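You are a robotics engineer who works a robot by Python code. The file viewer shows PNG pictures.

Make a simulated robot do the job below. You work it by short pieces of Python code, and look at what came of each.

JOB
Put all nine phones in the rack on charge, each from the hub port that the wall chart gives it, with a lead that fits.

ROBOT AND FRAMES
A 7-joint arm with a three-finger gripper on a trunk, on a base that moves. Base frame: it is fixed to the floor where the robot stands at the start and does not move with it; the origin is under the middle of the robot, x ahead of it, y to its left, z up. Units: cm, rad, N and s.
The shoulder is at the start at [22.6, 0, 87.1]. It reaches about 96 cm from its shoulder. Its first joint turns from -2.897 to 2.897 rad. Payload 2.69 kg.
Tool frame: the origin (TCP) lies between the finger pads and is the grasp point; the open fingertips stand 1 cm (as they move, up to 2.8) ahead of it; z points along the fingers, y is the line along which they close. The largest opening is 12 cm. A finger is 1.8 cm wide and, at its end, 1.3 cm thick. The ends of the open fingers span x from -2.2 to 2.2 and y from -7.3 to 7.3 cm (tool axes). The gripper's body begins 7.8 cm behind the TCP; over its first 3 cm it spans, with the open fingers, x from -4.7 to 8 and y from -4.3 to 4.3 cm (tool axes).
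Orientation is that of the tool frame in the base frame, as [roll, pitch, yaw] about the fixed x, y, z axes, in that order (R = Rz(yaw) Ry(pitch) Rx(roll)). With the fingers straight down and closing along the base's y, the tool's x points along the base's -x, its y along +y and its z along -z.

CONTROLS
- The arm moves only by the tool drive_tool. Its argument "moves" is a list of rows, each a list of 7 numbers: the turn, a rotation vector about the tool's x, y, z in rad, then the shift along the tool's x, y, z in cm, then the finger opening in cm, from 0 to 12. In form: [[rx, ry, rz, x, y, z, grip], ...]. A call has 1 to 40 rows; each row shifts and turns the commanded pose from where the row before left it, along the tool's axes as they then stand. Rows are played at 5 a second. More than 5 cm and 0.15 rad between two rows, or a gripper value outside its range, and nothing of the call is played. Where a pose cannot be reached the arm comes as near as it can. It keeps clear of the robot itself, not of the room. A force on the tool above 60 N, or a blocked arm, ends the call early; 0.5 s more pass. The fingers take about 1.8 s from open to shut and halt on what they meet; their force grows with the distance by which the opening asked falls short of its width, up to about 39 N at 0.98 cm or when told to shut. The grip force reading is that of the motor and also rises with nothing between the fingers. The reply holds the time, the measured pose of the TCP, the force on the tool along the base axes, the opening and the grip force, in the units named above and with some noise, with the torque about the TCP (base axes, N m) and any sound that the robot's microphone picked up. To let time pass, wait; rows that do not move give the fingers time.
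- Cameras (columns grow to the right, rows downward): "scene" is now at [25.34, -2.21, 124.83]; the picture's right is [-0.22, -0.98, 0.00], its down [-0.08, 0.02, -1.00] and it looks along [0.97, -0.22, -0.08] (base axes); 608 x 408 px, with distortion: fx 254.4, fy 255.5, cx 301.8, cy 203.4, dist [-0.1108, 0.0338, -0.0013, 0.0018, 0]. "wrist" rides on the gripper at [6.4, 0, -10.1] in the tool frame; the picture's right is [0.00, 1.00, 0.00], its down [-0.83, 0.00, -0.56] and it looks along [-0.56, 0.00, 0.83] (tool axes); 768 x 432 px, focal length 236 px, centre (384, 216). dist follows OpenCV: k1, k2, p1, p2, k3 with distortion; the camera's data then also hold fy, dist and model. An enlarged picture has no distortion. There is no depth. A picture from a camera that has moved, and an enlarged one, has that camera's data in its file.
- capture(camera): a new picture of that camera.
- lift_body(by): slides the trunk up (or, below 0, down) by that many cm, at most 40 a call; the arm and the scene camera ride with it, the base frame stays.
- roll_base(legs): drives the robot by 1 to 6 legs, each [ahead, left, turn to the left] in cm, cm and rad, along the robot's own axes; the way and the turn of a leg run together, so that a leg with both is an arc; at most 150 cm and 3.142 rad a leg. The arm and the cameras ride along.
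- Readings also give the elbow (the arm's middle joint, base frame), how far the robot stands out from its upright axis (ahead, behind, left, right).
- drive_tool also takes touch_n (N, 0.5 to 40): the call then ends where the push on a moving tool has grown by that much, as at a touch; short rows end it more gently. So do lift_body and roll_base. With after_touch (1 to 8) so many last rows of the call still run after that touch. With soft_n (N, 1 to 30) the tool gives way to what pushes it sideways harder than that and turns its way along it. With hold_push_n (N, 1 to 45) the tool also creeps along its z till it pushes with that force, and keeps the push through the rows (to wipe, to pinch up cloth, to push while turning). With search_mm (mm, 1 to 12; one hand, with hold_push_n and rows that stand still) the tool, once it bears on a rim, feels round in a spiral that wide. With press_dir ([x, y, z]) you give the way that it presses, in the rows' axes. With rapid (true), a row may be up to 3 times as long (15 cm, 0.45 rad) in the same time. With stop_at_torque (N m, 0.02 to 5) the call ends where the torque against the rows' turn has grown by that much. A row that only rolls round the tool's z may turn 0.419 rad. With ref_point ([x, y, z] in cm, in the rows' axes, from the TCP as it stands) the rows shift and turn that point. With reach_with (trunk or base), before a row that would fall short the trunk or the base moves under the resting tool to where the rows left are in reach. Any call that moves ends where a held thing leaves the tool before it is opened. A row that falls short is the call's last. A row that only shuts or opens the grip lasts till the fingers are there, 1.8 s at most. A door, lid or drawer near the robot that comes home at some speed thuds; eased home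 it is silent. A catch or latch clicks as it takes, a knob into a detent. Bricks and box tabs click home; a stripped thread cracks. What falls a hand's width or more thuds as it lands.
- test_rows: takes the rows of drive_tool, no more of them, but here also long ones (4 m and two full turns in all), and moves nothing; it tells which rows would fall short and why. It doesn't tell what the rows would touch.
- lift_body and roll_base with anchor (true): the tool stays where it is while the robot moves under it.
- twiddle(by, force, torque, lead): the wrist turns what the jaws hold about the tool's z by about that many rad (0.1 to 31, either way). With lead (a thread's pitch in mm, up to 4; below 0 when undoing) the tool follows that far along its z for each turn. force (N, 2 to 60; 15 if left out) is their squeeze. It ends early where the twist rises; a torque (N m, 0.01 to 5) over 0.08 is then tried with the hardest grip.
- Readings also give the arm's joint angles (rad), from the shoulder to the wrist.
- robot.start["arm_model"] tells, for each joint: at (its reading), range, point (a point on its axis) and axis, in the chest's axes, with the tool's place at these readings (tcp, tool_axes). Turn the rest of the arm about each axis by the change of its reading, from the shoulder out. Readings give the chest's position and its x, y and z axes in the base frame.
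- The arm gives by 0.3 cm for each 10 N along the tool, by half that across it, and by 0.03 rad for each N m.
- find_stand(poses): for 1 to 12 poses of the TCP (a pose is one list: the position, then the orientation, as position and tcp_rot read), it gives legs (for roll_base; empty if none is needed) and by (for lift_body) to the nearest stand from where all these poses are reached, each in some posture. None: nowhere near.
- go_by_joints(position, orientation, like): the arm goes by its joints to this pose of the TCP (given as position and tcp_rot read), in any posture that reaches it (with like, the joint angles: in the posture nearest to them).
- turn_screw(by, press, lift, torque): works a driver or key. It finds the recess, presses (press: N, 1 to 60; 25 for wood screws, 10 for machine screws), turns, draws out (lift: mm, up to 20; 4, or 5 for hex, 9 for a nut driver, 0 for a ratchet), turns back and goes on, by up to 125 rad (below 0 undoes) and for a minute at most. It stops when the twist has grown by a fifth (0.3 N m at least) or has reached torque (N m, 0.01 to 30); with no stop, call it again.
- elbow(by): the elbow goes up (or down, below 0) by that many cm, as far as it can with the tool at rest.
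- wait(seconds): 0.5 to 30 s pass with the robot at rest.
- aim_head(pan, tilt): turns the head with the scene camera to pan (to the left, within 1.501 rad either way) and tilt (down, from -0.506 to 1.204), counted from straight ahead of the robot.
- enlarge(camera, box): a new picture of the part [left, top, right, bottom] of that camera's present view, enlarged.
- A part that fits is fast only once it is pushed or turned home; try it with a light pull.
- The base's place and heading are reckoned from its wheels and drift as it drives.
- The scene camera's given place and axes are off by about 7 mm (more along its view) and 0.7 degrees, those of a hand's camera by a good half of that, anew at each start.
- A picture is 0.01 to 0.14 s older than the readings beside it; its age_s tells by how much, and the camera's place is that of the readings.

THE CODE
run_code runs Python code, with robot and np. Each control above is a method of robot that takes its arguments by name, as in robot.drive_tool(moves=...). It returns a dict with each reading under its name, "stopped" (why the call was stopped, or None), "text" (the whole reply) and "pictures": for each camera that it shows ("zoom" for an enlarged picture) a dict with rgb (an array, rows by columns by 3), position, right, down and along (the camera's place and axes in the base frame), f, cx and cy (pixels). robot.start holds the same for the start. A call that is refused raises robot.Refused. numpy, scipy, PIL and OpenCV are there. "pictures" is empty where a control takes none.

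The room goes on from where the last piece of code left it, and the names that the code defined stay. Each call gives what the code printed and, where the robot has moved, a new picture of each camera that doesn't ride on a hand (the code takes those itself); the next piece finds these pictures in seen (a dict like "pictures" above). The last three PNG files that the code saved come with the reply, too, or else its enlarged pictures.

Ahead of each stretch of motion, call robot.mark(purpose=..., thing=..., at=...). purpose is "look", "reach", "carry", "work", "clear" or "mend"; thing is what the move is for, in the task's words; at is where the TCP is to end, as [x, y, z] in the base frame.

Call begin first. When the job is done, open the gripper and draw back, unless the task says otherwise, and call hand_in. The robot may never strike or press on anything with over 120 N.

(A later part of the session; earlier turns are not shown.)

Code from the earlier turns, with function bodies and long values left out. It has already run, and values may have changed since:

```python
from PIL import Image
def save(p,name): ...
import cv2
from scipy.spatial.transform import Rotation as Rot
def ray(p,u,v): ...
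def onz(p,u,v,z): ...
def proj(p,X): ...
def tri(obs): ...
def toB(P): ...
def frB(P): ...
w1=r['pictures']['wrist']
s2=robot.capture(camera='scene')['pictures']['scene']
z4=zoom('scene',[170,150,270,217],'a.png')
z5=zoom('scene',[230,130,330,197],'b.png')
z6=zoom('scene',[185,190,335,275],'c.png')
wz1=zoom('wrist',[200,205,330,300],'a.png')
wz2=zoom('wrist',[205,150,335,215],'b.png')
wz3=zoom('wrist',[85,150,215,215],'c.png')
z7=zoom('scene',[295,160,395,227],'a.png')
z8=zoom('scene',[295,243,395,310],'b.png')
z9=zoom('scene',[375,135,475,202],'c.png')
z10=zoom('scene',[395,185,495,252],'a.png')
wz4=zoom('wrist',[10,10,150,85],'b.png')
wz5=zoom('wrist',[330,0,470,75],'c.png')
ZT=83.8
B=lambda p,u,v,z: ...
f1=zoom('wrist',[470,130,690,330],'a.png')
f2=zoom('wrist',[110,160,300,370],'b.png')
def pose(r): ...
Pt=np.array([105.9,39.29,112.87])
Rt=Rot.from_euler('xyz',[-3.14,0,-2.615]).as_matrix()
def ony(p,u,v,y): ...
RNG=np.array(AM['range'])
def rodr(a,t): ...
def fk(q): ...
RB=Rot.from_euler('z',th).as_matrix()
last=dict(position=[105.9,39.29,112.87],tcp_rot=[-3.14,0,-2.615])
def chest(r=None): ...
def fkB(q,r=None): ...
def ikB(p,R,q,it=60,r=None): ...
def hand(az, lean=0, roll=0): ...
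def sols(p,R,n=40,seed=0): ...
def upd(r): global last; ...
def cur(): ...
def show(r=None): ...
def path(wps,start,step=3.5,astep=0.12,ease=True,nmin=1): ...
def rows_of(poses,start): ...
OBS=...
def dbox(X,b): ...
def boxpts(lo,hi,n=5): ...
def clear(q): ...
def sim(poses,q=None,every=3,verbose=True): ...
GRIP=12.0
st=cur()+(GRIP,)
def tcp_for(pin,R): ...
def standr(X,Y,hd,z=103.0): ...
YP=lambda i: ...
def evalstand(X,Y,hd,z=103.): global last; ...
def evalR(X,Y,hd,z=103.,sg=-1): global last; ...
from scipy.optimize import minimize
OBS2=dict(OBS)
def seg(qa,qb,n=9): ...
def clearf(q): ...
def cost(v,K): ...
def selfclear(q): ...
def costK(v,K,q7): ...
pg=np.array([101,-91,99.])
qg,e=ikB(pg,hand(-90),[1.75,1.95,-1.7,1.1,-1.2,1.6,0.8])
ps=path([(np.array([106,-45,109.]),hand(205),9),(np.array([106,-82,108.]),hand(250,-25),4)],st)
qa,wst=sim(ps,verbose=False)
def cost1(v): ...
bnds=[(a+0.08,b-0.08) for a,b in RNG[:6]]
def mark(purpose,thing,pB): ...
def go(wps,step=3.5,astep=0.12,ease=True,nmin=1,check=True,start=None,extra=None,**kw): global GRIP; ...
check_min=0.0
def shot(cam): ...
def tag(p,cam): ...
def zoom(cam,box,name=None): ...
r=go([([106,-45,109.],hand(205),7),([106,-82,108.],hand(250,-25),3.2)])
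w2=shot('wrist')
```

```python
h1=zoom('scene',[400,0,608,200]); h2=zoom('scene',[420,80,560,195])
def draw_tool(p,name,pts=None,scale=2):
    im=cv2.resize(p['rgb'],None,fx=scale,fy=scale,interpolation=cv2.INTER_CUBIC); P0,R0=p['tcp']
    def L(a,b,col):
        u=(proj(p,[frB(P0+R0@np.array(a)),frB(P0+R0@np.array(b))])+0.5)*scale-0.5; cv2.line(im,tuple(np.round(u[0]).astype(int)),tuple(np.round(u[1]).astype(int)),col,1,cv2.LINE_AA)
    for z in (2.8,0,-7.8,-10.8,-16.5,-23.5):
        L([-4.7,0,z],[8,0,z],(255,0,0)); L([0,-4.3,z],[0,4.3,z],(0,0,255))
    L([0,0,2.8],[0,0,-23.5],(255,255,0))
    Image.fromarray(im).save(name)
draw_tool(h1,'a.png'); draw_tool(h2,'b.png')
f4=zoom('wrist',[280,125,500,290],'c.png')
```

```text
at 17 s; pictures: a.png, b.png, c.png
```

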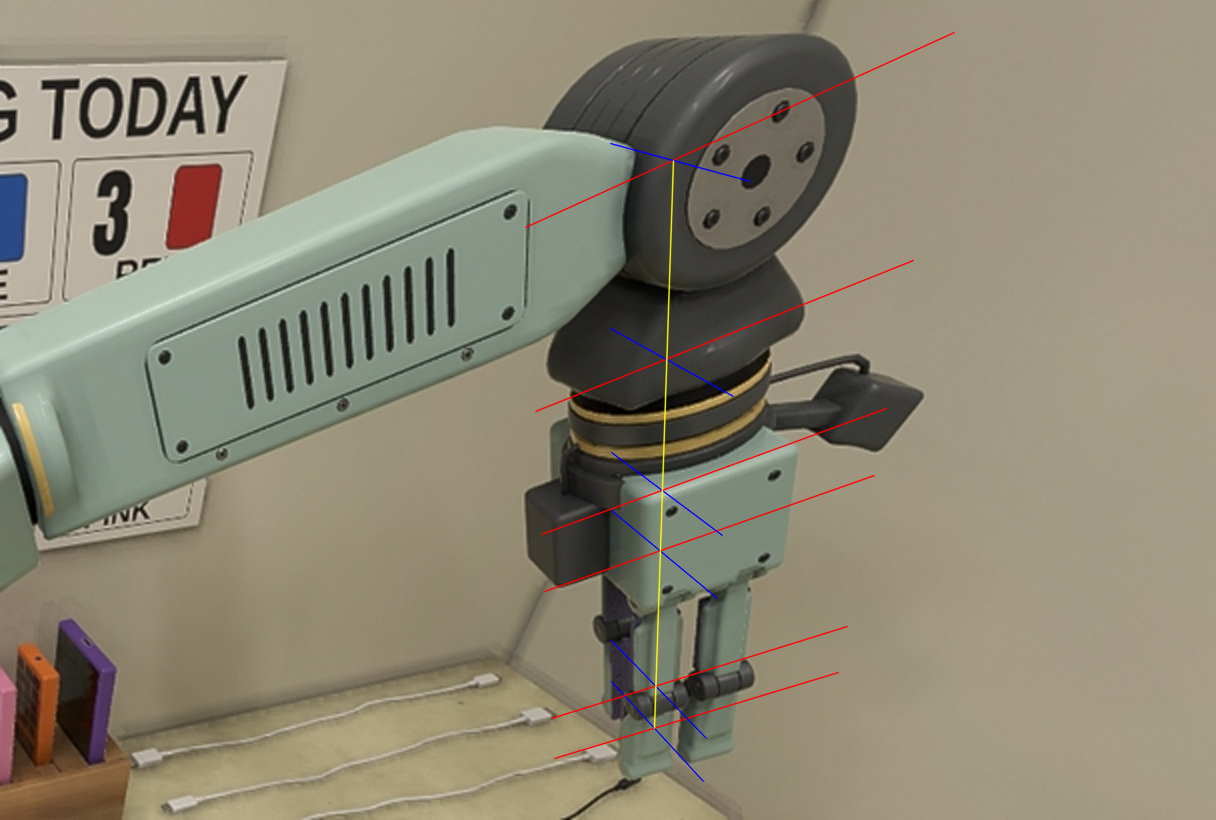

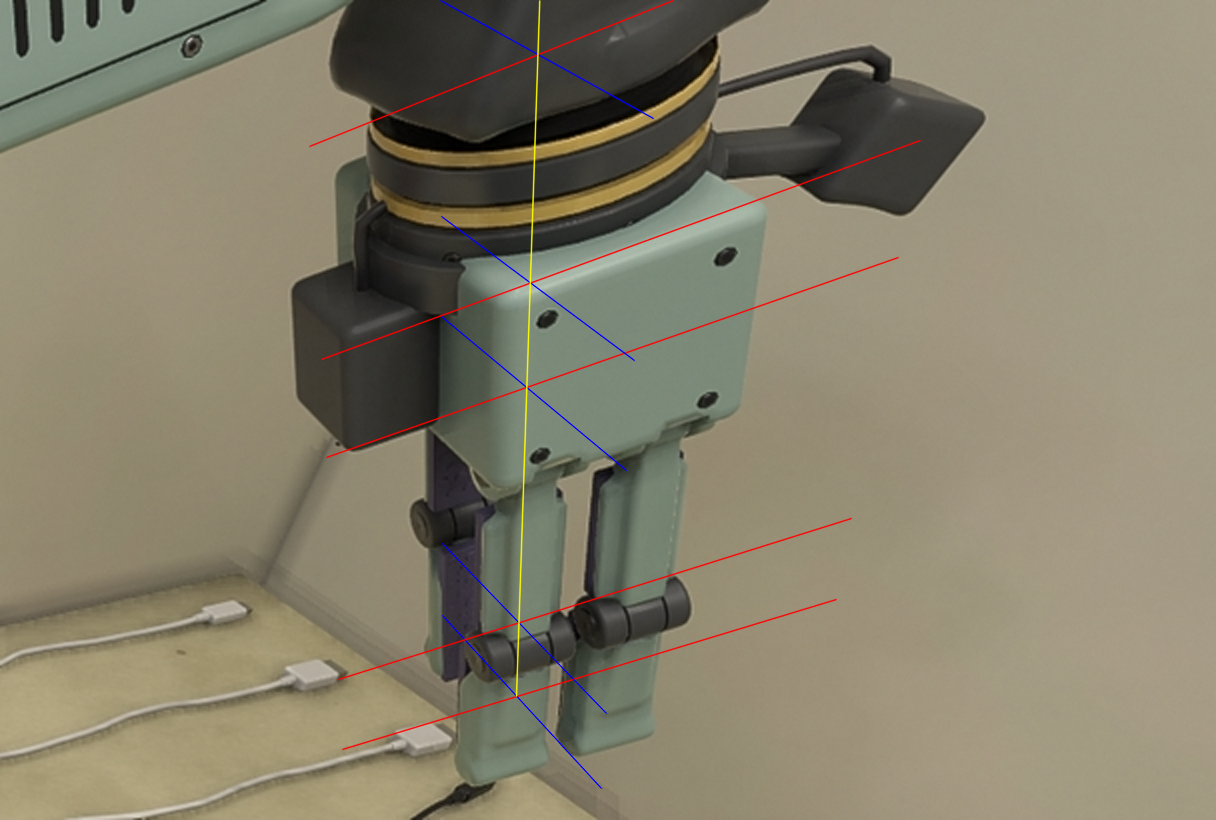

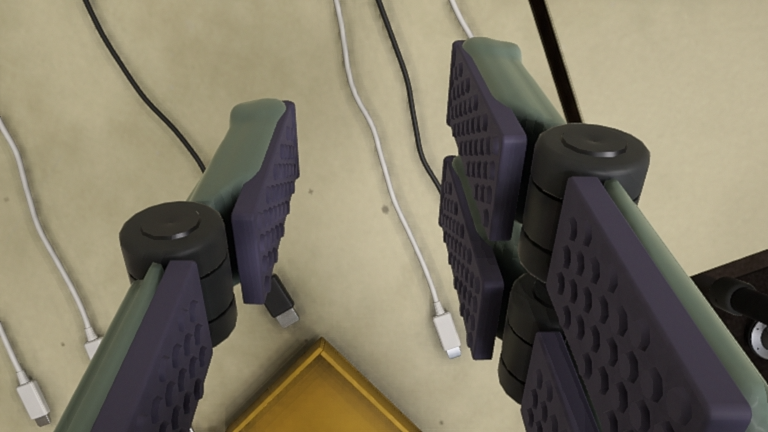

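```python
BODY=np.vstack([boxpts([-2.9,-4.4,-12.2],[2.9,4.4,-7.8]),boxpts([-4.8,-1.4,-11.5],[-2.9,1.4,-8.3],3),boxpts([5.3,-1.6,-12.8],[8.9,1.6,-9.2],4)])
def clear(q):
    p,R,P,A=fkB(q); best=(99,'','')
    parts=dict(upper=(np.linspace(P[1],P[3],10),5.5),elbow=(np.array([P[3]-2*A[3],P[3]+2*A[3]]),5.5),fore=(np.linspace(P[3],P[5],12),4.3),wrist=(np.array([P[5]-1.5*A[5],P[5]+1.5*A[5]]),4.3),flange=(np.linspace(P[5],p-14*R[:,2],4),4.3),body=(p+BODY@R.T,0))
    for k,(X,rad) in parts.items():
        for n,b in OBS.items():
            d=dbox(X,b).min()-rad
            if d<best[0]: best=(round(float(d),1),k,n)
    return best
qa=np.array(last['joint angles'])
pg=np.array([99.5,-92,97.]); qg,e=ikB(pg,hand(-90),[1.75,1.95,-1.7,1.1,-1.2,1.6,0.8]); print(qg,e)
for v0 in ([0.55,1.77,1.0,0.5,-0.87,1.85],[0.9,1.7,0.3,0.5,-0.3,1.85]):
    res=minimize(cost1,v0,method='Nelder-Mead',bounds=bnds,options=dict(maxfev=900,xatol=0.01,fatol=0.01,initial_simplex=np.vstack([v0,np.array(v0)+0.06*np.eye(6)])))
    Q=[qa,np.r_[res.x,(qa[6]+qg[6])/2],qg]; print(round(res.fun,2))
    for a,b in zip(Q[:-1],Q[1:]): print('   ',b,fkB(b)[0],fkB(b)[1][:,2],fkB(b)[2][3],np.round(seg(a,b,25),1),min(clear(a+(b-a)*t) for t in np.linspace(0,1,30)))
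    if v0[0]==0.55: Qbest,Jb=Q,res.fun
    elif res.fun<Jb: Qbest=Q
for a,b in zip(Qbest[:-1],Qbest[1:]):
    for t in np.linspace(0,1,7): q=a+(b-a)*t; p,R,P,A=fkB(q); print(p,R[:,2],P[5],P[3],clear(q))
```

```text
[ 1.8   1.97 -1.69  1.11 -1.16  1.64  0.86] 0.0
8.31
    [ 0.86  1.45  0.26  0.45 -0.15  1.93  0.51] [111.87 -79.41 128.06] [-0.43  0.45  0.78] [101.72 -61.15 101.94] [15.9  0.   2.  18.8 45.7] (2.8, 'upper', 'shelf')
    [ 1.8   1.97 -1.69  1.11 -1.16  1.64  0.86] [ 99.5 -92.   97. ] [ 0. -0. -1.] [ 74.42 -66.24 116.6 ] [15.2  0.   4.2 15.1 72.1] (10.7, 'wrist', 'wall')
8.31
    [ 0.85  1.45  0.24  0.45 -0.12  1.93  0.51] [112.06 -79.19 128.13] [-0.45  0.44  0.78] [101.96 -60.96 102.01] [15.8  0.   2.  18.8 45.6] (2.8, 'upper', 'shelf')
    [ 1.8   1.97 -1.69  1.11 -1.16  1.64  0.86] [ 99.5 -92.   97. ] [ 0. -0. -1.] [ 74.42 -66.24 116.6 ] [15.3  0.   4.2 15.1 72.5] (10.2, 'wrist', 'wall')
[106.05 -81.86 107.87] [-0.15 -0.39 -0.91] [109.54 -72.59 129.22] [112.3  -39.11 115.82] (2.8, 'upper', 'shelf')
[100.03 -83.65 115.2 ] [-0.5  -0.42 -0.76] [111.71 -73.82 133.11] [112.01 -43.27 113.75] (5.3, 'elbow', 'shelf')
[ 96.32 -83.18 122.78] [-0.8  -0.34 -0.5 ] [115.11 -75.1  134.44] [111.1  -47.35 111.59] (8.7, 'elbow', 'shelf')
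[ 96.08 -81.29 129.34] [-0.97 -0.17 -0.14] [119.01 -77.2  132.72] [109.61 -51.25 109.34] (12.9, 'elbow', 'shelf')
[ 99.49 -79.27 133.31] [-0.97  0.05  0.23] [122.34 -80.49 127.82] [107.56 -54.88 106.99] (11.4, 'wrist', 'wall')
[105.51 -78.36 133.19] [-0.78  0.27  0.56] [123.89 -84.84 119.99] [104.99 -58.15 104.55] (9.3, 'wrist', 'wall')
[112.06 -79.19 128.13] [-0.45  0.44  0.78] [122.63 -89.59 109.85] [101.96 -60.96 102.01] (10.2, 'wrist', 'wall')
[112.06 -79.19 128.13] [-0.45  0.44  0.78] [122.63 -89.59 109.85] [101.96 -60.96 102.01] (10.2, 'wrist', 'wall')
[114.21 -72.51 134.57] [-0.1   0.78  0.61] [116.54 -90.98 120.16] [ 98.19 -63.61 105.24] (14.3, 'body', 'wall')
[118.72 -67.99 133.89] [0.27 0.93 0.26] [112.37 -89.79 127.68] [ 94.   -65.55 108.1 ] (13.4, 'body', 'wall')
[122.6  -68.49 127.15] [ 0.53  0.83 -0.18] [110.13 -88.   131.39] [ 89.49 -66.81 110.59] (12.9, 'body', 'wall')
[122.16 -74.43 116.81] [ 0.57  0.55 -0.6 ] [108.63 -87.46 130.99] [ 84.68 -67.39 112.77] (15.2, 'body', 'wall')
[114.66 -83.56 105.86] [ 0.38  0.23 -0.9 ] [105.8  -89.   126.98] [ 79.63 -67.24 114.73] (18.0, 'body', 'wallR')
[ 99.5 -92.   97. ] [ 0. -0. -1.] [ 99.51 -91.99 120.54] [ 74.42 -66.24 116.6 ] (11.7, 'body', 'drawers')
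at 17 s; pictures: none, as the robot has not moved
```

```python
def byj(q):
    p,R,_,_=fkB(q)
    r=upd(robot.go_by_joints(position=[float(x) for x in frB(p)],orientation=[float(x) for x in Rot.from_matrix(RB@R).as_euler('xyz')],like=[float(x) for x in q])); show(r); return r
mark('reach','white lead for port 1',pg)
try:
    r=byj(Qbest[1])
    if np.abs(np.array(r['joint angles'])-Qbest[1]).max()<0.5 and not r['stopped']: r=byj(Qbest[2])
    print(r['text'])
except robot.Refused as e: print('refused',e)
w3=shot('wrist'); save(w3,'a.png')
```

```text
refused it found no way there; nothing moved
at 17 s; pictures: scene, a.png
```

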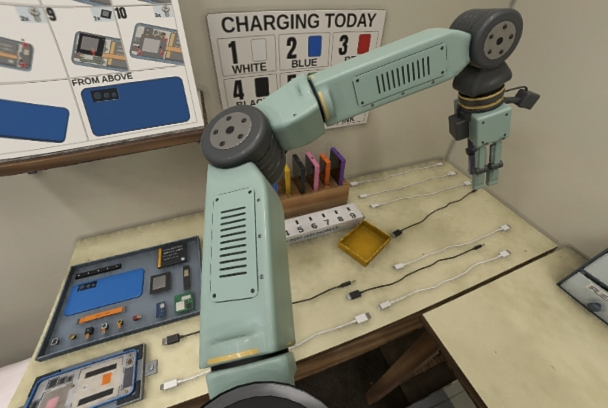

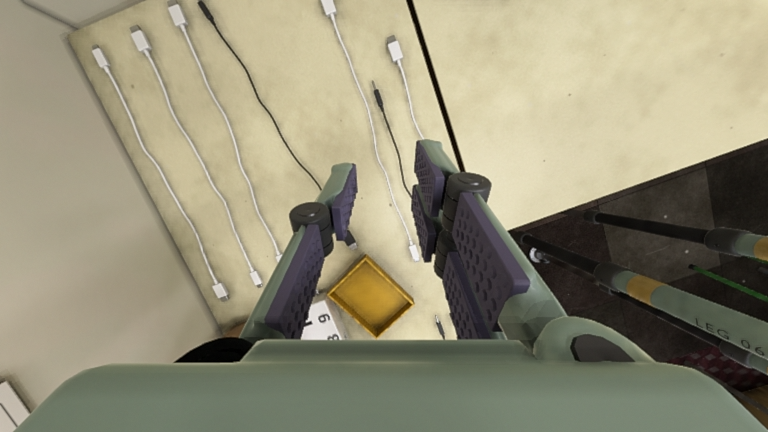

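```python
try:
    r=byj(qg); print(r['text'])
except robot.Refused as e:
    print('refused',e)
    for q in (Qbest[1],np.array([0.85,1.55,0.3,0.6,-0.1,1.7,0.5])):
        p,R,_,_=fkB(q); print(robot.find_stand(poses=[[float(x) for x in np.r_[frB(p),Rot.from_matrix(RB@R).as_euler('xyz')]]])['text'])
```

```text
refused it found no way there; nothing moved
legs: [[15.0, 0.0, 0.0], [0.0, 0.0, -0.262]]
by: 0.0
legs: [[15.0, 0.0, 0.0], [0.0, 0.0, -0.262]]
by: 0.0
at 17 s; pictures: scene
```

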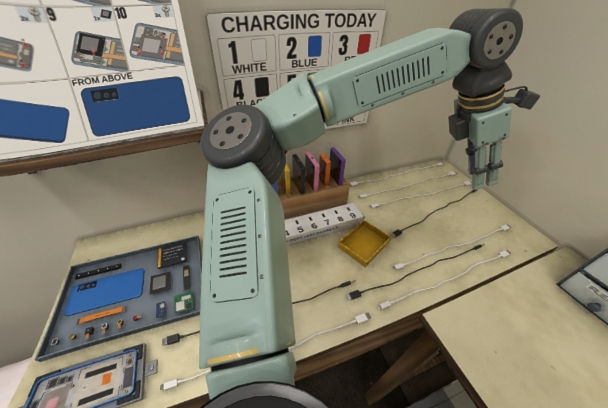

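```python
def testq(qa,qb,n=12):
    ps=[fkB(qa+(qb-qa)*t)[:2]+(GRIP,) for t in np.linspace(0,1,n+1)[1:]]
    return robot.test_rows(moves=rows_of(ps,cur()))['text']
def stand_ok(q):
    p,R,_,_=fkB(q); return robot.find_stand(poses=[[float(x) for x in np.r_[frB(p),Rot.from_matrix(RB@R).as_euler('xyz')]]])['text'].replace('\n',' ')
print(testq(qa,Qbest[1]))
for q in ([0.85,1.55,0.3,0.6,-0.1,1.5,0.5],[0.85,1.55,0.3,0.8,-0.1,1.5,0.5],[0.85,1.5,0.3,0.8,-0.1,1.2,0.5],[0.85,1.5,0.3,1.0,-0.1,1.0,0.5],[0.85,1.5,0.2,1.0,0,-0.8,0.5],qg):
    q=np.array(q); print(q,fkB(q)[0],stand_ok(q),'|',testq(qa,q))
```

```text
every row is in reach
[ 0.85  1.55  0.3   0.6  -0.1   1.5   0.5 ] [108.47 -82.47 141.9 ] legs: [[15.0, 0.0, 0.0], [0.0, 0.0, -0.262]] by: 0.0 | every row is in reach
[ 0.85  1.55  0.3   0.8  -0.1   1.5   0.5 ] [102.66 -77.16 145.12] legs: [[15.0, 0.0, 0.0], [0.0, 0.0, -0.262]] by: 0.0 | every row is in reach
[ 0.85  1.5   0.3   0.8  -0.1   1.2   0.5 ] [107.01 -84.19 145.83] legs: [[15.0, 0.0, 0.0], [0.0, 0.0, -0.262]] by: 0.0 | every row is in reach
[ 0.85  1.5   0.3   1.   -0.1   1.    0.5 ] [102.57 -81.63 150.94] legs: [[15.0, 0.0, 0.0], [0.0, 0.0, -0.262]] by: 0.0 | every row is in reach
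[ 0.85  1.5   0.2   1.    0.   -0.8   0.5 ] [ 128.18 -101.29  133.06] legs: [[22.5, 0.0, 0.0]] by: 0.0 | every row is in reach
[ 1.8   1.97 -1.69  1.11 -1.16  1.64  0.86] [ 99.5 -92.   97. ] legs: [[7.5, 0.0, 0.0], [0.0, 0.0, -0.262]] by: 0.0 | every row is in reach
at 17 s; pictures: scene
```

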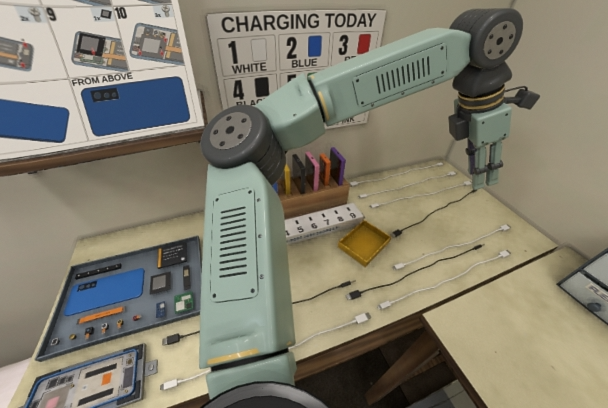

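```python
for q in (np.array([0.85,1.5,0.25,0.7,-0.1,1.7,0.5]),qa+(Qbest[1]-qa)*0.7,qa+(Qbest[1]-qa)*0.45):
    print(q,np.round(seg(qa,q,25),1))
    try:
        r=byj(q); break
    except robot.Refused as e: print('refused',e)
```

```text
[ 0.85  1.5   0.25  0.7  -0.1   1.7   0.5 ] [15.6  0.   2.  18.7 51. ]
refused it found no way there; nothing moved
[0.62 1.58 0.53 0.78 0.26 1.8  0.4 ] [ 7.1  0.   1.8 18.7 32. ]
t 19.9 pB [100.54 -78.92 133.74] x [ 0.25 -0.36  0.9 ] z [-0.95  0.1   0.3 ] F [ 0.45 -0.03 -0.3 ] T [-0.01 -0.    0.01] open 3.23 gf 0.1 stop None
   q [ 0.41  1.97  1.62  0.77 -0.75  1.91  0.84] elbow [107.74 -49.6  117.  ] chestz 103.1
at 20 s; pictures: scene
```

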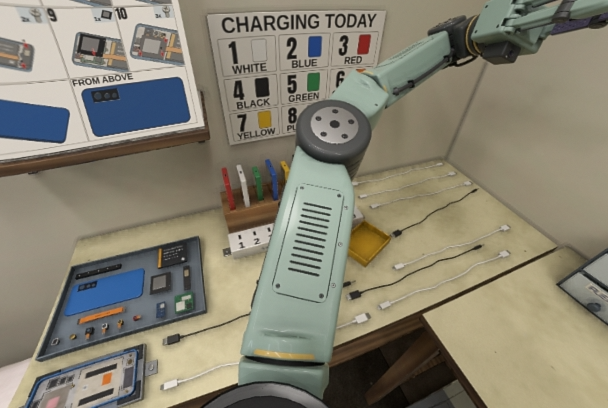

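```python
qa=np.array(last['joint angles'])
print(np.round(seg(qa,qg,25),1))
for t in np.linspace(0,1,9):
    q=qa+(qg-qa)*t; p,R,P,A=fkB(q); print(round(t,2),q,p,R[:,2],P[3],clear(q),np.round(seg(qa,q,15)[0],1) if t>0 else 0,np.round(seg(q,qg,15)[0],1) if t<1 else 0)
```

```text
[ 35.3   0.    4.2  12.3 135.4]
0.0 [ 0.41  1.97  1.62  0.77 -0.75  1.91  0.84] [100.53 -79.11 133.6 ] [-0.95  0.1   0.3 ] [107.88 -49.98 116.74] (10.7, 'wrist', 'wall') 0 35.2
0.12 [ 0.59  1.97  1.21  0.82 -0.8   1.87  0.84] [ 92.28 -72.5  145.83] [-0.75  0.53  0.4 ] [104.19 -54.23 118.08] (18.4, 'upper', 'bench') 1.1 32.4
0.25 [ 0.76  1.97  0.8   0.86 -0.85  1.84  0.85] [ 91.79 -62.22 153.98] [-0.37  0.85  0.36] [100.35 -57.39 119.23] (18.5, 'upper', 'bench') 4.5 30.1
0.38 [ 0.93  1.97  0.38  0.9  -0.9   1.81  0.85] [ 98.79 -53.62 156.35] [0.08 0.98 0.19] [ 96.62 -59.76 119.99] (18.5, 'upper', 'bench') 9.8 24.5
0.5 [ 1.11  1.97 -0.03  0.94 -0.96  1.77  0.85] [109.92 -51.11 152.27] [ 0.47  0.88 -0.09] [ 92.99 -61.7  120.24] (18.5, 'upper', 'bench') 17.0 17.7
0.62 [ 1.28  1.97 -0.45  0.99 -1.01  1.74  0.85] [119.86 -56.48 142.3 ] [ 0.67  0.61 -0.41] [ 89.22 -63.43 119.93] (18.0, 'body', 'wall') 25.9 11.0
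0.75 [ 1.46  1.97 -0.86  1.03 -1.06  1.71  0.86] [123.21 -68.2  128.08] [ 0.63  0.3  -0.71] [ 85.01 -64.96 119.13] (15.1, 'body', 'wall') 33.9 5.3
0.88 [ 1.63  1.97 -1.28  1.07 -1.11  1.67  0.86] [116.49 -81.94 112.06] [ 0.38  0.06 -0.92] [ 80.07 -66.06 117.97] (18.5, 'upper', 'bench') 35.3 1.4
1.0 [ 1.8   1.97 -1.69  1.11 -1.16  1.64  0.86] [ 99.42 -92.09  97.05] [-0.  0. -1.] [ 74.35 -66.33 116.65] (11.7, 'body', 'drawers') 35.2 0
at 20 s; pictures: none, as the robot has not moved
```

```python
def cost2(v):
    Q=[qa,np.r_[v,0.85],qg]; J=3*max(0,v[2]+0.5)
    for a,b in zip(Q[:-1],Q[1:]):
        dev,sink,cl,sc,L=seg(a,b,8); J+=0.04*L+0.7*np.linalg.norm(b-a)+0.5*max(0,dev-12)+0.5*max(0,sink-2)+1.0*max(0,5.0-cl)
    return J
b2=list(bnds); b2[3]=(0.75,2.4); b2[5]=(-1.85,1.85)
v0=[1.2,1.6,-0.5,0.8,-0.3,1.8]
res=minimize(cost2,v0,method='Nelder-Mead',bounds=b2,options=dict(maxfev=1000,xatol=0.01,fatol=0.01,initial_simplex=np.vstack([v0,np.array(v0)-0.06*np.eye(6)])))
qv=np.r_[res.x,0.85]
for a,b in ((qa,qv),(qv,qg)): print('   ',b,fkB(b)[0],fkB(b)[1][:,2],fkB(b)[2][3],np.round(seg(a,b,25),1))
try:
    r=byj(qv)
    if r['joint angles'][2]<0 and not r['stopped']: r=byj(qg)
except robot.Refused as e: print('refused',e)
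```

```text
[ 1.7   1.3  -0.5   0.81 -0.92  1.85  0.85] [102.2  -89.41 108.54] [ 0.85  0.52 -0.02] [ 75.51 -68.48  96.36] [12.2  0.   5.2 17.7 56.2]
    [ 1.8   1.97 -1.69  1.11 -1.16  1.64  0.86] [ 99.42 -92.09  97.05] [-0.  0. -1.] [ 74.35 -66.33 116.65] [ 8.   0.   4.2 15.1 22.9]
t 23.9 pB [102.23 -89.46 108.48] x [ 0.48 -0.79 -0.38] z [ 0.85  0.52 -0.01] F [0. 0. 0.] T [-0.01  0.02 -0.01] open 3.23 gf 0.1 stop None
   q [ 1.71  1.3  -0.52  0.81 -0.9   1.84  0.85] elbow [ 75.48 -68.26  96.19] chestz 102.77
t 26.5 pB [ 99.51 -92.07  96.79] x [-0. -1. -0.] z [ 0. -0. -1.] F [ 0.65 -0.27  0.1 ] T [0.01 0.01 0.01] open 3.23 gf 0.1 stop None
   q [ 1.81  1.96 -1.68  1.12 -1.17  1.64  0.87] elbow [ 73.96 -66.38 116.  ] chestz 103.07
at 27 s; pictures: scene
```

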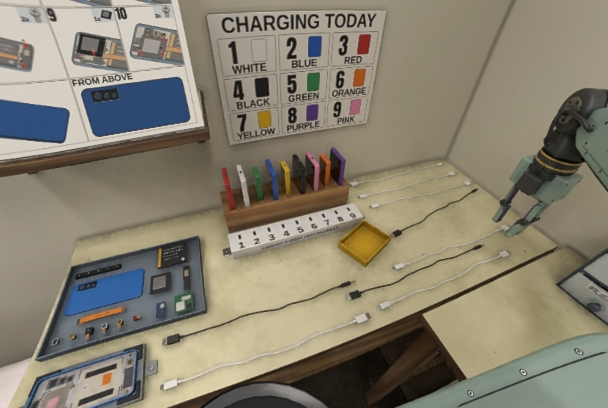

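```python
w3=shot('wrist'); save(w3,'a.png'); s4=shot('scene')
def camtool(p):
    P0,R0=p['tcp']; M=R0.T@RB.T
    return R0.T@(RB.T@p['position']-P0),M@p['right'],M@p['down'],M@p['along']
np.set_printoptions(precision=3,suppress=True,linewidth=170)
for p in (w1,w2,f4,w3,shot('wrist'),shot('wrist')): print(camtool(p),p['f'],p['position'])
print(last['position'],last['tcp_rot'])
f5=zoom('wrist',[300,30,520,230],'b.png')
```

```text
(array([  6.493,  -0.024, -10.31 ]), array([ 0.002,  1.   , -0.001]), array([-0.831,  0.001, -0.556]), array([-0.556,  0.002,  0.831])) 235.6 [100.29  36.02 123.18]
(array([  6.444,   0.132, -10.184]), array([0.005, 1.   , 0.001]), array([-0.831,  0.004, -0.556]), array([-0.556,  0.002,  0.831])) 235.6 [133.22 -17.9  119.79]
(array([  6.444,   0.132, -10.184]), array([0.005, 1.   , 0.001]), array([-0.831,  0.004, -0.556]), array([-0.556,  0.002,  0.831])) 616.9 [133.22 -17.9  119.79]
(array([  6.37 ,   0.018, -10.2  ]), array([ 0.004,  1.   , -0.001]), array([-0.831,  0.003, -0.557]), array([-0.557,  0.003,  0.831])) 235.6 [135.73 -33.99 106.99]
(array([  6.37 ,   0.018, -10.2  ]), array([ 0.004,  1.   , -0.001]), array([-0.831,  0.003, -0.557]), array([-0.557,  0.003,  0.831])) 235.6 [135.73 -33.99 106.99]
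(array([  6.37 ,   0.018, -10.2  ]), array([ 0.004,  1.   , -0.001]), array([-0.831,  0.003, -0.557]), array([-0.557,  0.003,  0.831])) 235.6 [135.73 -33.99 106.99]
[132.55, -28.47, 96.79] [-3.137, 0.0, -1.038]
at 27 s; pictures: a.png, b.png
```

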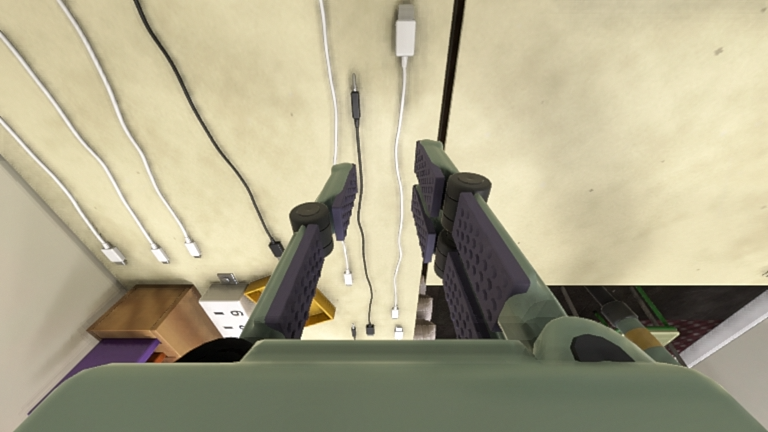

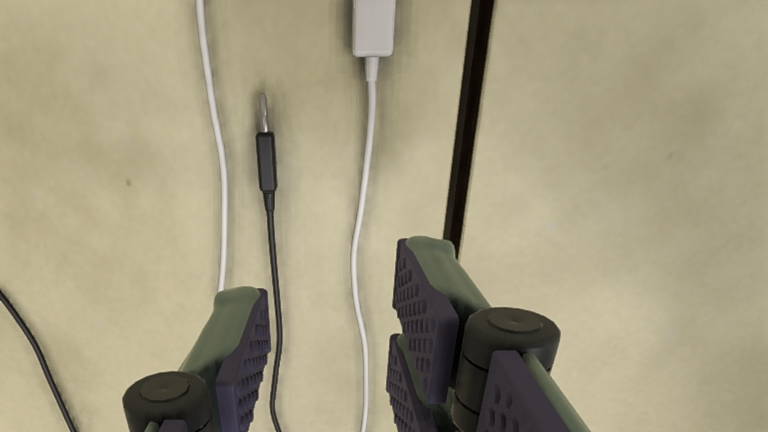

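```python
from scipy import ndimage as ndi
MP=np.array([6.43,0,-10.17]); s_,c_=0.5567,0.8307; MR=np.array([[0,1,0],[-c_,0,-s_],[-s_,0,c_]]).T; MR=Rot.from_matrix(MR).as_matrix()
def camB(p):
    M=RB.T@np.stack([p['right'],p['down'],p['along']],1); return RB.T@np.array(p['position'],float),Rot.from_matrix(M).as_matrix()
def tool_of(p):
    o,M=camB(p); R=M@MR.T; return o-R@MP,R
CAL=dict(wrist=np.zeros(6),scene=np.zeros(6))
def camT(p,cal=None):
    cal=CAL[p['cam']] if cal is None else cal
    o,M=camB(p); return o+M@cal[:3],M@Rot.from_rotvec(cal[3:]).as_matrix()
def fix(p,cal=None):
    o,M=camT(p,cal); q={k:v for k,v in p.items()}; q['position']=o; q['right']=M[:,0]; q['down']=M[:,1]; q['along']=M[:,2]; return q
PX0=0.0
def pj(p,X): return proj(fix(p),X)          # bench-frame point -> pixel
def bz(p,u,v,z): return onz(fix(p),u,v,z)    # pixel -> bench-frame point at height z
def tb(obs): return tri([(fix(p),u,v) for p,u,v in obs])
for p_ in (s2,z4,z5,z6,z7,z8,z9,z10): p_['cam']='scene'
def gray(p): return p['rgb'].astype(np.float32).mean(2)
def specks(p,thr=14,k=21):
    g=cv2.GaussianBlur(gray(p),(0,0),0.8); bg=cv2.medianBlur(g.astype(np.uint8),k).astype(np.float32); d=bg-g
    lab,n=ndi.label(d>thr); out=[]
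    for i,sl in enumerate(ndi.find_objects(lab)):
        m=lab[sl]==i+1; h,w=m.shape
        if 3<=m.sum() and max(h,w)<k*0.7:
            y0,y1,x0,x1=sl[0].start-5,sl[0].stop+5,sl[1].start-5,sl[1].stop+5
            if y0<0 or x0<0 or y1>g.shape[0] or x1>g.shape[1]: continue
            ring=np.r_[d[y0,x0:x1],d[y1-1,x0:x1],d[y0:y1,x0],d[y0:y1,x1-1]]
            col=p['rgb'][y0,x0].astype(int)
            if np.abs(ring).max()>9 or not(col[0]>120 and 15<col[0]-col[2]<80): continue
            ww=d[sl]*m; yy,xx=np.mgrid[sl]; out.append(((ww*xx).sum()/ww.sum(),(ww*yy).sum()/ww.sum(),ww.sum()))
    return out
def rawzoom(cam,X,w,name=None,ref=None):
    ref=ref or shot(cam); u,v=pj(ref,X); W,H=(768,432) if cam=='wrist' else (608,408); h=w*H/W
    l=np.clip(u-w/2,0,W-w); t=np.clip(v-h/2,0,H-h); return zoom(cam,[l,t,l+w,t+h],name)
tiles=[zoom('scene',[x,y,x+150,y+100]) for x,y in [(340,150),(420,170),(330,230),(420,230),(200,255),(300,270),(200,310),(440,290)]]
wt=[zoom('wrist',[x,y,x+260,y+146]) for x in (0,250,500) for y in (0,140)]
SP=[]
for t in tiles:
    for u,v,m in specks(t):
        X=bz(t,u,v,ZT)
        if all(np.linalg.norm(X-Y)>0.6 for Y in SP): SP.append(X)
print(len(SP)); print(np.array(SP))
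for nm,L in (('w3',wt),('w2',[w2,f4]),('w1',[w1,wz2,wz3,wz4,wz5])):
    print(nm,[np.round(bz(t,u,v,ZT)[:2],2).tolist() for t in L for u,v,m in specks(t,k=21 if t['f']>300 else 11,thr=12)])
```

```text
Traceback (most recent call last):
  File "code33", line 35, in <module>
    tiles=[zoom('scene',[x,y,x+150,y+100]) for x,y in [(340,150),(420,170),(330,230),(420,230),(200,255),(300,270),(200,310),(440,290)]]
           ~~~~^^^^^^^^^^^^^^^^^^^^^^^^^^^
  File "code23", line 22, in zoom
    r=robot.enlarge(camera=cam,box=[int(round(b)) for b in box]); p=tag(r['pictures']['zoom'],cam)
Refused: 410 is not a number from 0 to 408
at 27 s; pictures: 087_zoom.png, 088_zoom.png, 089_zoom.png
```

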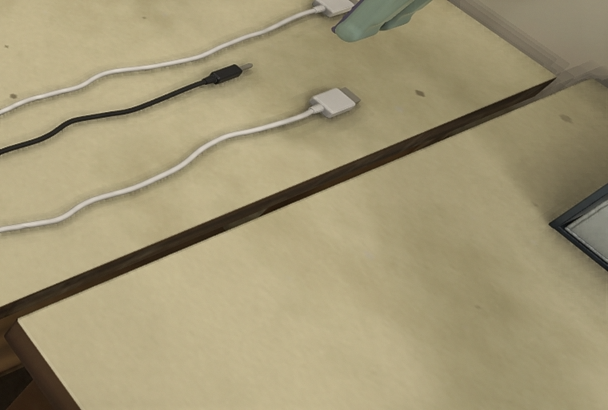

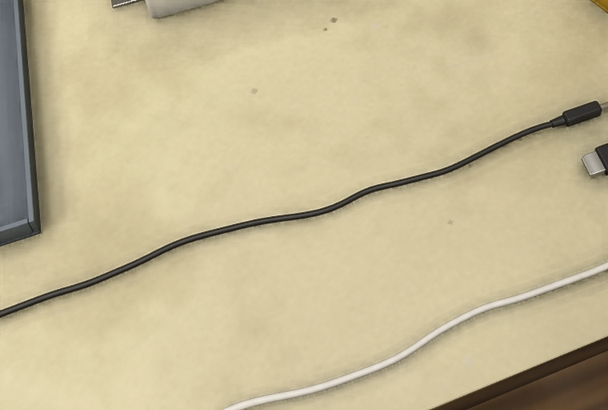

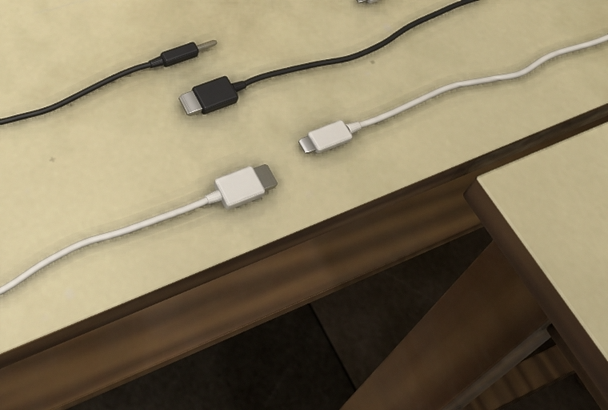

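```python
tiles=[zoom('scene',[x,y,x+150,y+100]) for x,y in [(340,150),(420,170),(330,230),(420,230),(200,255),(300,270),(200,305),(440,290)]]
wt=[zoom('wrist',[x,y,x+260,y+146]) for x in (0,250,500) for y in (0,140)]
np.set_printoptions(precision=2,suppress=True,linewidth=170)
SP=[]
for t in tiles:
    for u,v,m in specks(t):
        X=bz(t,u,v,ZT)
        if all(np.linalg.norm(X-Y)>0.6 for Y in SP): SP.append(X)
print(len(SP)); print(np.array(SP)[:,:2].round(2).tolist())
for nm,L in (('w3',wt),('w2',[w2,f4]),('w1',[w1,wz2,wz3,wz4,wz5])):
    print(nm,[np.round(bz(t,u,v,ZT)[:2],2).tolist() for t in L for u,v,m in specks(t,k=21 if t['f']>300 else 11,thr=12)])
save(wt[1],'a.png')
```

```text
12
[[133.36, -104.53], [114.3, -109.57], [126.12, -75.51], [107.55, -90.39], [108.7, -78.98], [95.89, -102.91], [91.22, -110.07], [106.28, -62.94], [114.92, -42.4], [112.19, -37.31], [101.11, -45.36], [81.2, -74.91]]
w3 [[125.55, -88.31], [133.08, -83.87], [126.09, -79.4], [125.68, -73.94], [108.01, -94.1], [95.14, -91.9], [89.51, -88.28], [108.41, -84.73], [109.14, -84.49], [71.02, -89.76], [76.69, -86.41], [55.8, -74.16]]
w2 [[54.67, -83.53], [134.43, -107.47], [76.16, -85.6], [54.54, -73.07], [81.84, -77.78], [80.79, -69.04], [97.2, -86.53], [95.71, -85.49], [91.57, -79.11], [109.41, -81.7], [117.65, -83.96], [118.47, -84.03], [126.76, -78.09], [106.81, -65.53]]
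w1 [[99.98, -3.71], [112.14, -37.43], [115.36, -43.2], [130.61, -31.58], [126.37, -75.84], [100.3, -65.53], [106.43, -63.12]]
at 27 s; pictures: a.png
```

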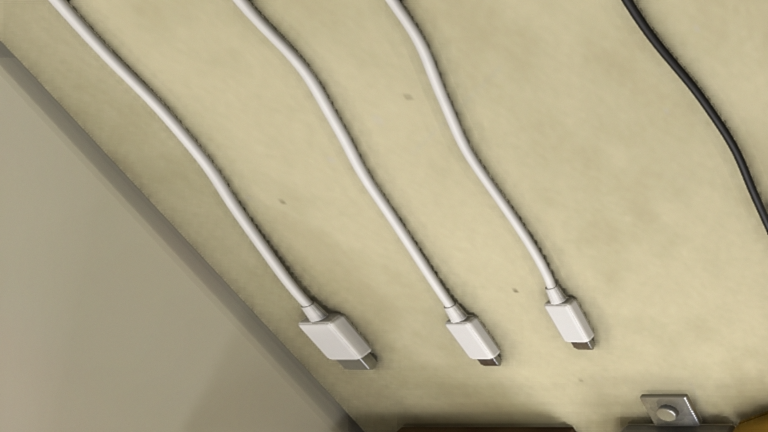

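```python
from scipy.optimize import least_squares
views=dict(s4=tiles,s2=[z4,z5,z6,z7,z8,z9,z10],w3=wt,w2=[w2,f4],w1=[w1,wz2,wz3,wz4,wz5])
DET={nm:[(t,u,v) for t in L for u,v,m in specks(t,k=21 if t['f']>300 else 11,thr=10)] for nm,L in views.items()}
def cluster(z,tol):
    C=[]
    for nm,L in DET.items():
        for t,u,v in L:
            X=bz(t,u,v,z)
            for c_ in C:
                if np.linalg.norm(c_['X']-X)<tol and all(np.linalg.norm(Y-X)<0.35 for n2,Y in c_['who'] if n2==nm): c_['obs'].append((t,u,v)); c_['who'].append((nm,X)); break
            else: C.append(dict(X=X,obs=[(t,u,v)],who=[(nm,X)]))
    return [c_ for c_ in C if len(set(n for n,_ in c_['who']))>1]
for z in (81,81.5,82,82.5): print(z,len(cluster(z,1.2)))
for c_ in cluster(82,2.0): print([(n,X[:2].round(1).tolist()) for n,X in c_['who']])
```

```text
81 12
81.5 13
82 13
82.5 14
[('s4', [135.2, -106.9]), ('s4', [135.3, -107.0]), ('s2', [135.4, -107.1]), ('w2', [135.9, -108.7])]
[('s4', [127.1, -86.3]), ('s2', [127.3, -86.4]), ('w3', [127.6, -87.5])]
[('s4', [115.5, -112.2]), ('s4', [115.5, -112.2]), ('s2', [115.6, -112.4])]
[('s4', [127.8, -76.9]), ('s2', [127.9, -77.0]), ('w3', [128.2, -77.9]), ('w2', [127.8, -77.8]), ('w1', [127.4, -78.4])]
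[('s4', [108.5, -92.3]), ('s4', [108.5, -92.4]), ('s4', [108.5, -92.4]), ('s4', [108.5, -92.3]), ('s2', [108.6, -92.4]), ('w3', [108.7, -93.8])]
[('s4', [109.7, -80.5]), ('s4', [109.7, -80.5]), ('s4', [109.7, -80.5]), ('s2', [109.8, -80.6]), ('w2', [109.6, -81.6])]
[('s4', [96.4, -105.3]), ('s4', [96.5, -105.3]), ('s2', [96.5, -105.4])]
[('s4', [107.2, -63.9]), ('s2', [107.3, -63.9]), ('w2', [106.9, -64.6]), ('w1', [106.5, -65.1])]
[('s4', [113.3, -37.4]), ('w1', [112.5, -38.2])]
[('s4', [81.2, -76.3]), ('w2', [80.7, -77.5])]
[('s2', [127.6, -71.2]), ('s2', [127.5, -71.2]), ('w3', [127.7, -72.0])]
[('s2', [132.9, -32.2]), ('w1', [131.8, -32.1])]
[('s2', [116.8, -43.3]), ('w1', [115.9, -44.3])]
[('s2', [135.3, -81.7]), ('w3', [135.7, -82.7])]
[('w3', [74.9, -85.5]), ('w2', [74.7, -85.7])]
[('w3', [52.4, -72.3]), ('w2', [52.1, -72.6])]
at 27 s; pictures: none, as the robot has not moved
```

```python
LM={}
for i,c_ in enumerate(cluster(82,2.0)):
    seen_=set(); ob=[]
    for (t,u,v),(nm,X) in sorted(zip(c_['obs'],c_['who']),key=lambda a:-a[0][0]['f']):
        if nm not in seen_: seen_.add(nm); ob.append((t,u,v))
    LM['t%d'%i]=dict(obs=ob,plane=c_['X'][0]>94)
def blob(p,u,v,rad,thr=None):
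    g=gray(p); x0,y0=int(max(0,u-rad)),int(max(0,v-rad)); w=g[y0:int(v+rad)+1,x0:int(u+rad)+1]
    ui,vi=int(round(u))-x0,int(round(v))-y0; lo=w[max(0,vi-2):vi+3,max(0,ui-2):ui+3].min(); hi=np.percentile(w,75)
    lab,n=ndi.label(w<(thr or (lo+hi)/2)); sub=w[max(0,vi-2):vi+3,max(0,ui-2):ui+3]; k=np.unravel_index(sub.argmin(),sub.shape)
    m=lab==lab[max(0,vi-2)+k[0],max(0,ui-2)+k[1]]; cy,cx=ndi.center_of_mass(m); return cx+x0,cy+y0
hz=zoom('scene',[222,190,372,260],'a.png')
for n,o in dict(p1=[(z6,86,245),(wz2,544,245)],p2=[(z6,150,222),(wz2,418,247)],p5=[(z6,320,157),(wz3,747,251)],p6=[(z6,372,137),(wz3,620,252)],p7=[(z6,422,118),(wz3,493,254)],p8=[(z6,470,100),(wz3,368,255)],p9=[(z6,516,82),(wz3,243,257)]).items():
    LM[n]=dict(obs=[(p,)+blob(p,u,v,16 if p['cam']=='scene' else 32) for p,u,v in o],plane=False)
for n,o in dict(red=[(z4,80,196),(wz1,480,336)],white=[(z4,179,167),(wz1,368,337)],green=[(z4,276,153),(wz1,267,325)],blue=[(z4,362,115),(wz1,147,338)]).items(): LM[n]=dict(obs=o,plane=False)
wh=zoom('wrist',[190,270,320,343],'b.png')
def bundle(verbose=True):
    global ZT
    names=list(LM); X0=[tb(LM[n]['obs'])[0] if not LM[n]['plane'] else bz(*LM[n]['obs'][0],ZT) for n in names]
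    def res(x,split=False):
        cal=dict(wrist=x[:6],scene=x[6:12]); out=[]; cache={}
        for i,n in enumerate(names):
            X=x[13+3*i:16+3*i]
            for p,u,v in LM[n]['obs']:
                if id(p) not in cache: cache[id(p)]=fix(p,cal[p['cam']])
                q=cache[id(p)]; d=np.linalg.norm(X-q['position']); sig=np.hypot(0.6,p['f']*np.hypot(0.02/d,0.0006))
                out+=list((proj(q,X)-[u,v])/sig)
            if LM[n]['plane']: out.append((X[2]-x[12])/0.02)
        out+=list(x[:3]/0.3)+list(x[3:6]/0.006)+list(x[6:9]/0.6)+list(x[9:12]/0.012)
        return np.array(out)
    s=least_squares(res,np.r_[CAL['wrist'],CAL['scene'],ZT,np.ravel(X0)],loss='soft_l1',x_scale='jac'); x=s.x
    CAL['wrist']=x[:6].copy(); CAL['scene']=x[6:12].copy(); ZT=x[12]
    sd=np.sqrt(np.diag(np.linalg.inv(s.jac.T@s.jac)))
    print('wrist',x[:3],np.degrees(x[3:6]),'sd',sd[:3],np.degrees(sd[3:6])); print('scene',x[6:9],np.degrees(x[9:12]),'sd',sd[6:9],np.degrees(sd[9:12])); print('ZT',ZT,sd[12],'rms',np.sqrt(np.mean(s.fun**2)))
    for i,n in enumerate(names):
        LM[n]['X']=x[13+3*i:16+3*i].copy()
        if verbose: print(n,LM[n]['X'],[np.round(np.linalg.norm(pj(p,LM[n]['X'])-[u,v])/p['f']*np.linalg.norm(LM[n]['X']-camT(p)[0]),2).item() for p,u,v in LM[n]['obs']])
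ZT=82.0; bundle()
```

```text
wrist [-0.07  0.32  0.85] [-0.09  0.08  0.27] sd [0.14 0.14 0.13] [0.15 0.1  0.08]
scene [0.23 0.06 0.28] [-0.03  0.28 -0.19] sd [0.18 0.18 0.16] [0.11 0.13 0.07]
ZT 81.81730254447855 0.1308294135034365 rms 1.154284289463724
t0 [ 135.33 -107.86   81.82] [0.01, 0.03, 0.02]
t1 [127.1  -87.02  81.81] [0.02, 0.03, 0.01]
t2 [ 115.53 -113.19   81.82] [0.02, 0.03]
t3 [127.68 -77.58  81.83] [0.04, 0.05, 0.04, 0.03, 0.08]
t4 [108.52 -93.1   81.82] [0.04, 0.04, 0.02]
t5 [109.7  -81.18  81.82] [0.01, 0.01, 0.01]
t6 [  96.39 -106.23   81.82] [0.0, 0.01]
t7 [107.14 -64.47  81.82] [0.03, 0.02, 0.03, 0.05]
t8 [113.19 -37.95  81.82] [0.02, 0.08]
t9 [ 81.14 -77.01  81.76] [0.01, 0.05]
t10 [127.31 -71.78  81.82] [0.01, 0.0]
t11 [132.37 -32.15  81.81] [0.14, 0.85]
t12 [116.51 -43.9   81.82] [0.03, 0.14]
t13 [135.08 -82.34  81.81] [0.05, 0.03]
t14 [ 75.74 -85.05  82.39] [0.0, 0.03]
t15 [ 53.96 -72.18  82.47] [0.01, 0.09]
p1 [124.13 -35.56  85.42] [0.04, 0.02]
p2 [124.15 -39.36  85.39] [0.03, 0.01]
p5 [124.2  -50.74  85.34] [0.01, 0.0]
p6 [124.22 -54.54  85.33] [0.0, 0.0]
p7 [124.22 -58.32  85.33] [0.01, 0.0]
p8 [124.23 -62.1   85.33] [0.01, 0.0]
p9 [124.24 -65.9   85.31] [0.01, 0.0]
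red [133.62 -35.56  97.75] [0.03, 0.01]
white [133.64 -39.39  97.75] [0.0, 0.0]
green [133.7  -43.18  97.11] [0.03, 0.01]
blue [133.64 -46.94  97.72] [0.04, 0.02]
at 27 s; pictures: a.png, b.png
```

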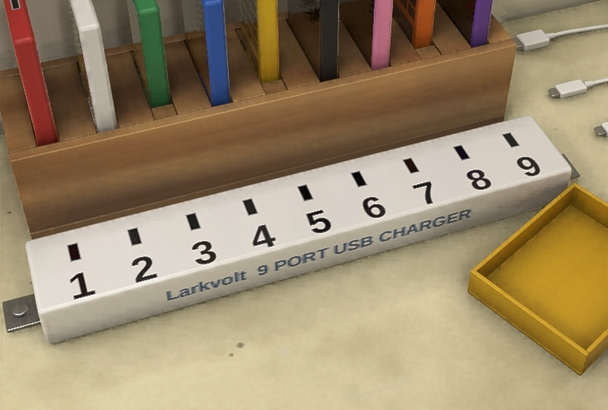

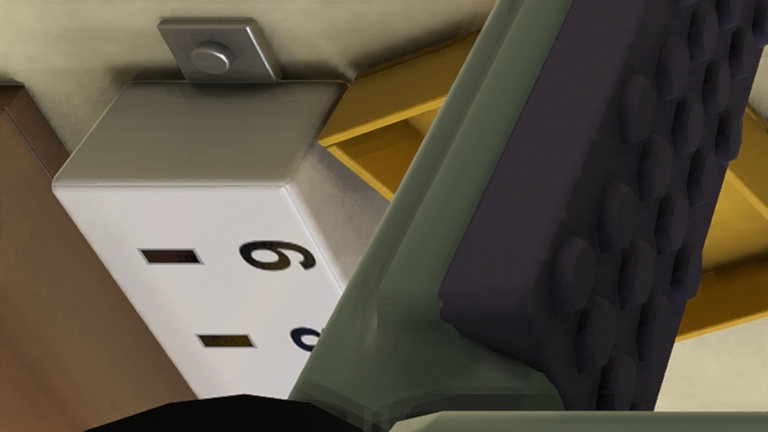

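```python
del LM['t11'],LM['t12']
LM['p9']['obs'].append((wh,)+blob(wh,170,256,45)); LM['p8']['obs'].append((wh,)+blob(wh,227,341,45))
for i,(u,v) in enumerate([(74,251),(135,236),(193,221),(250,207),(305,193),(359,179),(411,165),(461,152),(510,139)]):
    LM.setdefault('p%d'%(i+1),dict(obs=[],plane=False))['obs'].append((hz,)+blob(hz,u,v,14))
LM['p3']['obs'].append((z6,)+blob(z6,208,199,14)); LM['p4']['obs'].append((z6,)+blob(z6,264,177,14)); P3=LM.pop('p3'); P4=LM.pop('p4')
bundle(verbose=False); print([LM['p%d'%i]['X'] for i in (1,2,5,9)])
def tray(p,u,v):
    o,d=ray(fix(p),u,v); P0,R0=tool_of(p) if p['cam']=='wrist' else p['tcp']; return R0.T@(o-P0),R0.T@d
def ony(p,u,v,y):
    o,d=tray(p,u,v); return o+d*(y-o[1])/d[1]
for p,y,L in [(f1,6,[(243,47),(219,122),(405,152),(352,250),(208,152),(191,212),(328,288),(293,356)]),(f2,-6,[(503,35),(524,98),(378,153),(420,232)]),(f4,1.61,[(453,42),(447,120),(445,158),(439,222)]),(f4,-1.61,[(296,103),(299,175)])]:
    print([ony(p,u,v,y) for u,v in L])
pz=zoom('wrist',[345,0,473,72],'a.png'); sz=rawzoom('scene',[98,-98.5,82.5],100,'b.png')
```

```text
wrist [-0.04  0.38  0.84] [-0.01  0.04  0.26] sd [0.12 0.11 0.13] [0.12 0.1  0.08]
scene [0.16 0.06 0.36] [-0.01  0.36 -0.19] sd [0.17 0.16 0.14] [0.11 0.12 0.06]
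ZT 81.87502708641247 0.12277043618088203 rms 0.3669355691960742
[array([124.21, -35.62,  85.3 ]), array([124.21, -39.42,  85.3 ]), array([124.24, -50.81,  85.3 ]), array([124.25, -65.95,  85.32])]
Traceback (most recent call last):
  File "code37", line 10, in ony
    o,d=tray(p,u,v); return o+d*(y-o[1])/d[1]
        ~~~~^^^^^^^
  File "code37", line 8, in tray
    o,d=ray(fix(p),u,v); P0,R0=tool_of(p) if p['cam']=='wrist' else p['tcp']; return R0.T@(o-P0),R0.T@d
            ~~~^^^
  File "code33", line 12, in fix
    o,M=camT(p,cal); q={k:v for k,v in p.items()}; q['position']=o; q['right']=M[:,0]; q['down']=M[:,1]; q['along']=M[:,2]; return q
        ~~~~^^^^^^^
  File "code33", line 9, in camT
    cal=CAL[p['cam']] if cal is None else cal
            ~^^^^^^^
KeyError: 'cam'
at 27 s; pictures: none, as the robot has not moved
```

```python
f1['cam']=f2['cam']='wrist'
for p,y,L in [(f1,6,[(243,47),(219,122),(405,152),(352,250),(208,152),(191,212),(328,288),(293,356)]),(f2,-6,[(503,35),(524,98),(378,153),(420,232)]),(f4,1.61,[(453,42),(447,120),(445,158),(439,222)]),(f4,-1.61,[(296,103),(299,175)])]:
    print([ony(p,u,v,y) for u,v in L])
pz=zoom('wrist',[345,0,473,72],'a.png'); sz=rawzoom('scene',[98,-98.5,82.5],100,'b.png'); ft=zoom('wrist',[320,130,460,235],'c.png')
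```

```text
[array([2.05, 6.  , 0.95]), array([0.26, 6.  , 0.97]), array([ 2.16,  6.  , -3.71]), array([ 0.44,  6.  , -3.74]), array([-0.59,  6.  ,  1.05]), array([-2.36,  6.  ,  0.98]), array([-0.42,  6.  , -3.69]), array([-2.09,  6.  , -3.74])]
[array([ 0.79, -6.  ,  1.07]), array([-1.02, -6.  ,  1.13]), array([ 0.86, -6.  , -3.58]), array([-0.92, -6.  , -3.61])]
[array([2.19, 1.61, 2.21]), array([0.58, 1.61, 2.26]), array([-0.24,  1.61,  2.14]), array([-1.99,  1.61,  2.36])]
[array([ 0.55, -1.61,  3.3 ]), array([-1.02, -1.61,  2.89])]
at 27 s; pictures: a.png, b.png, c.png
```

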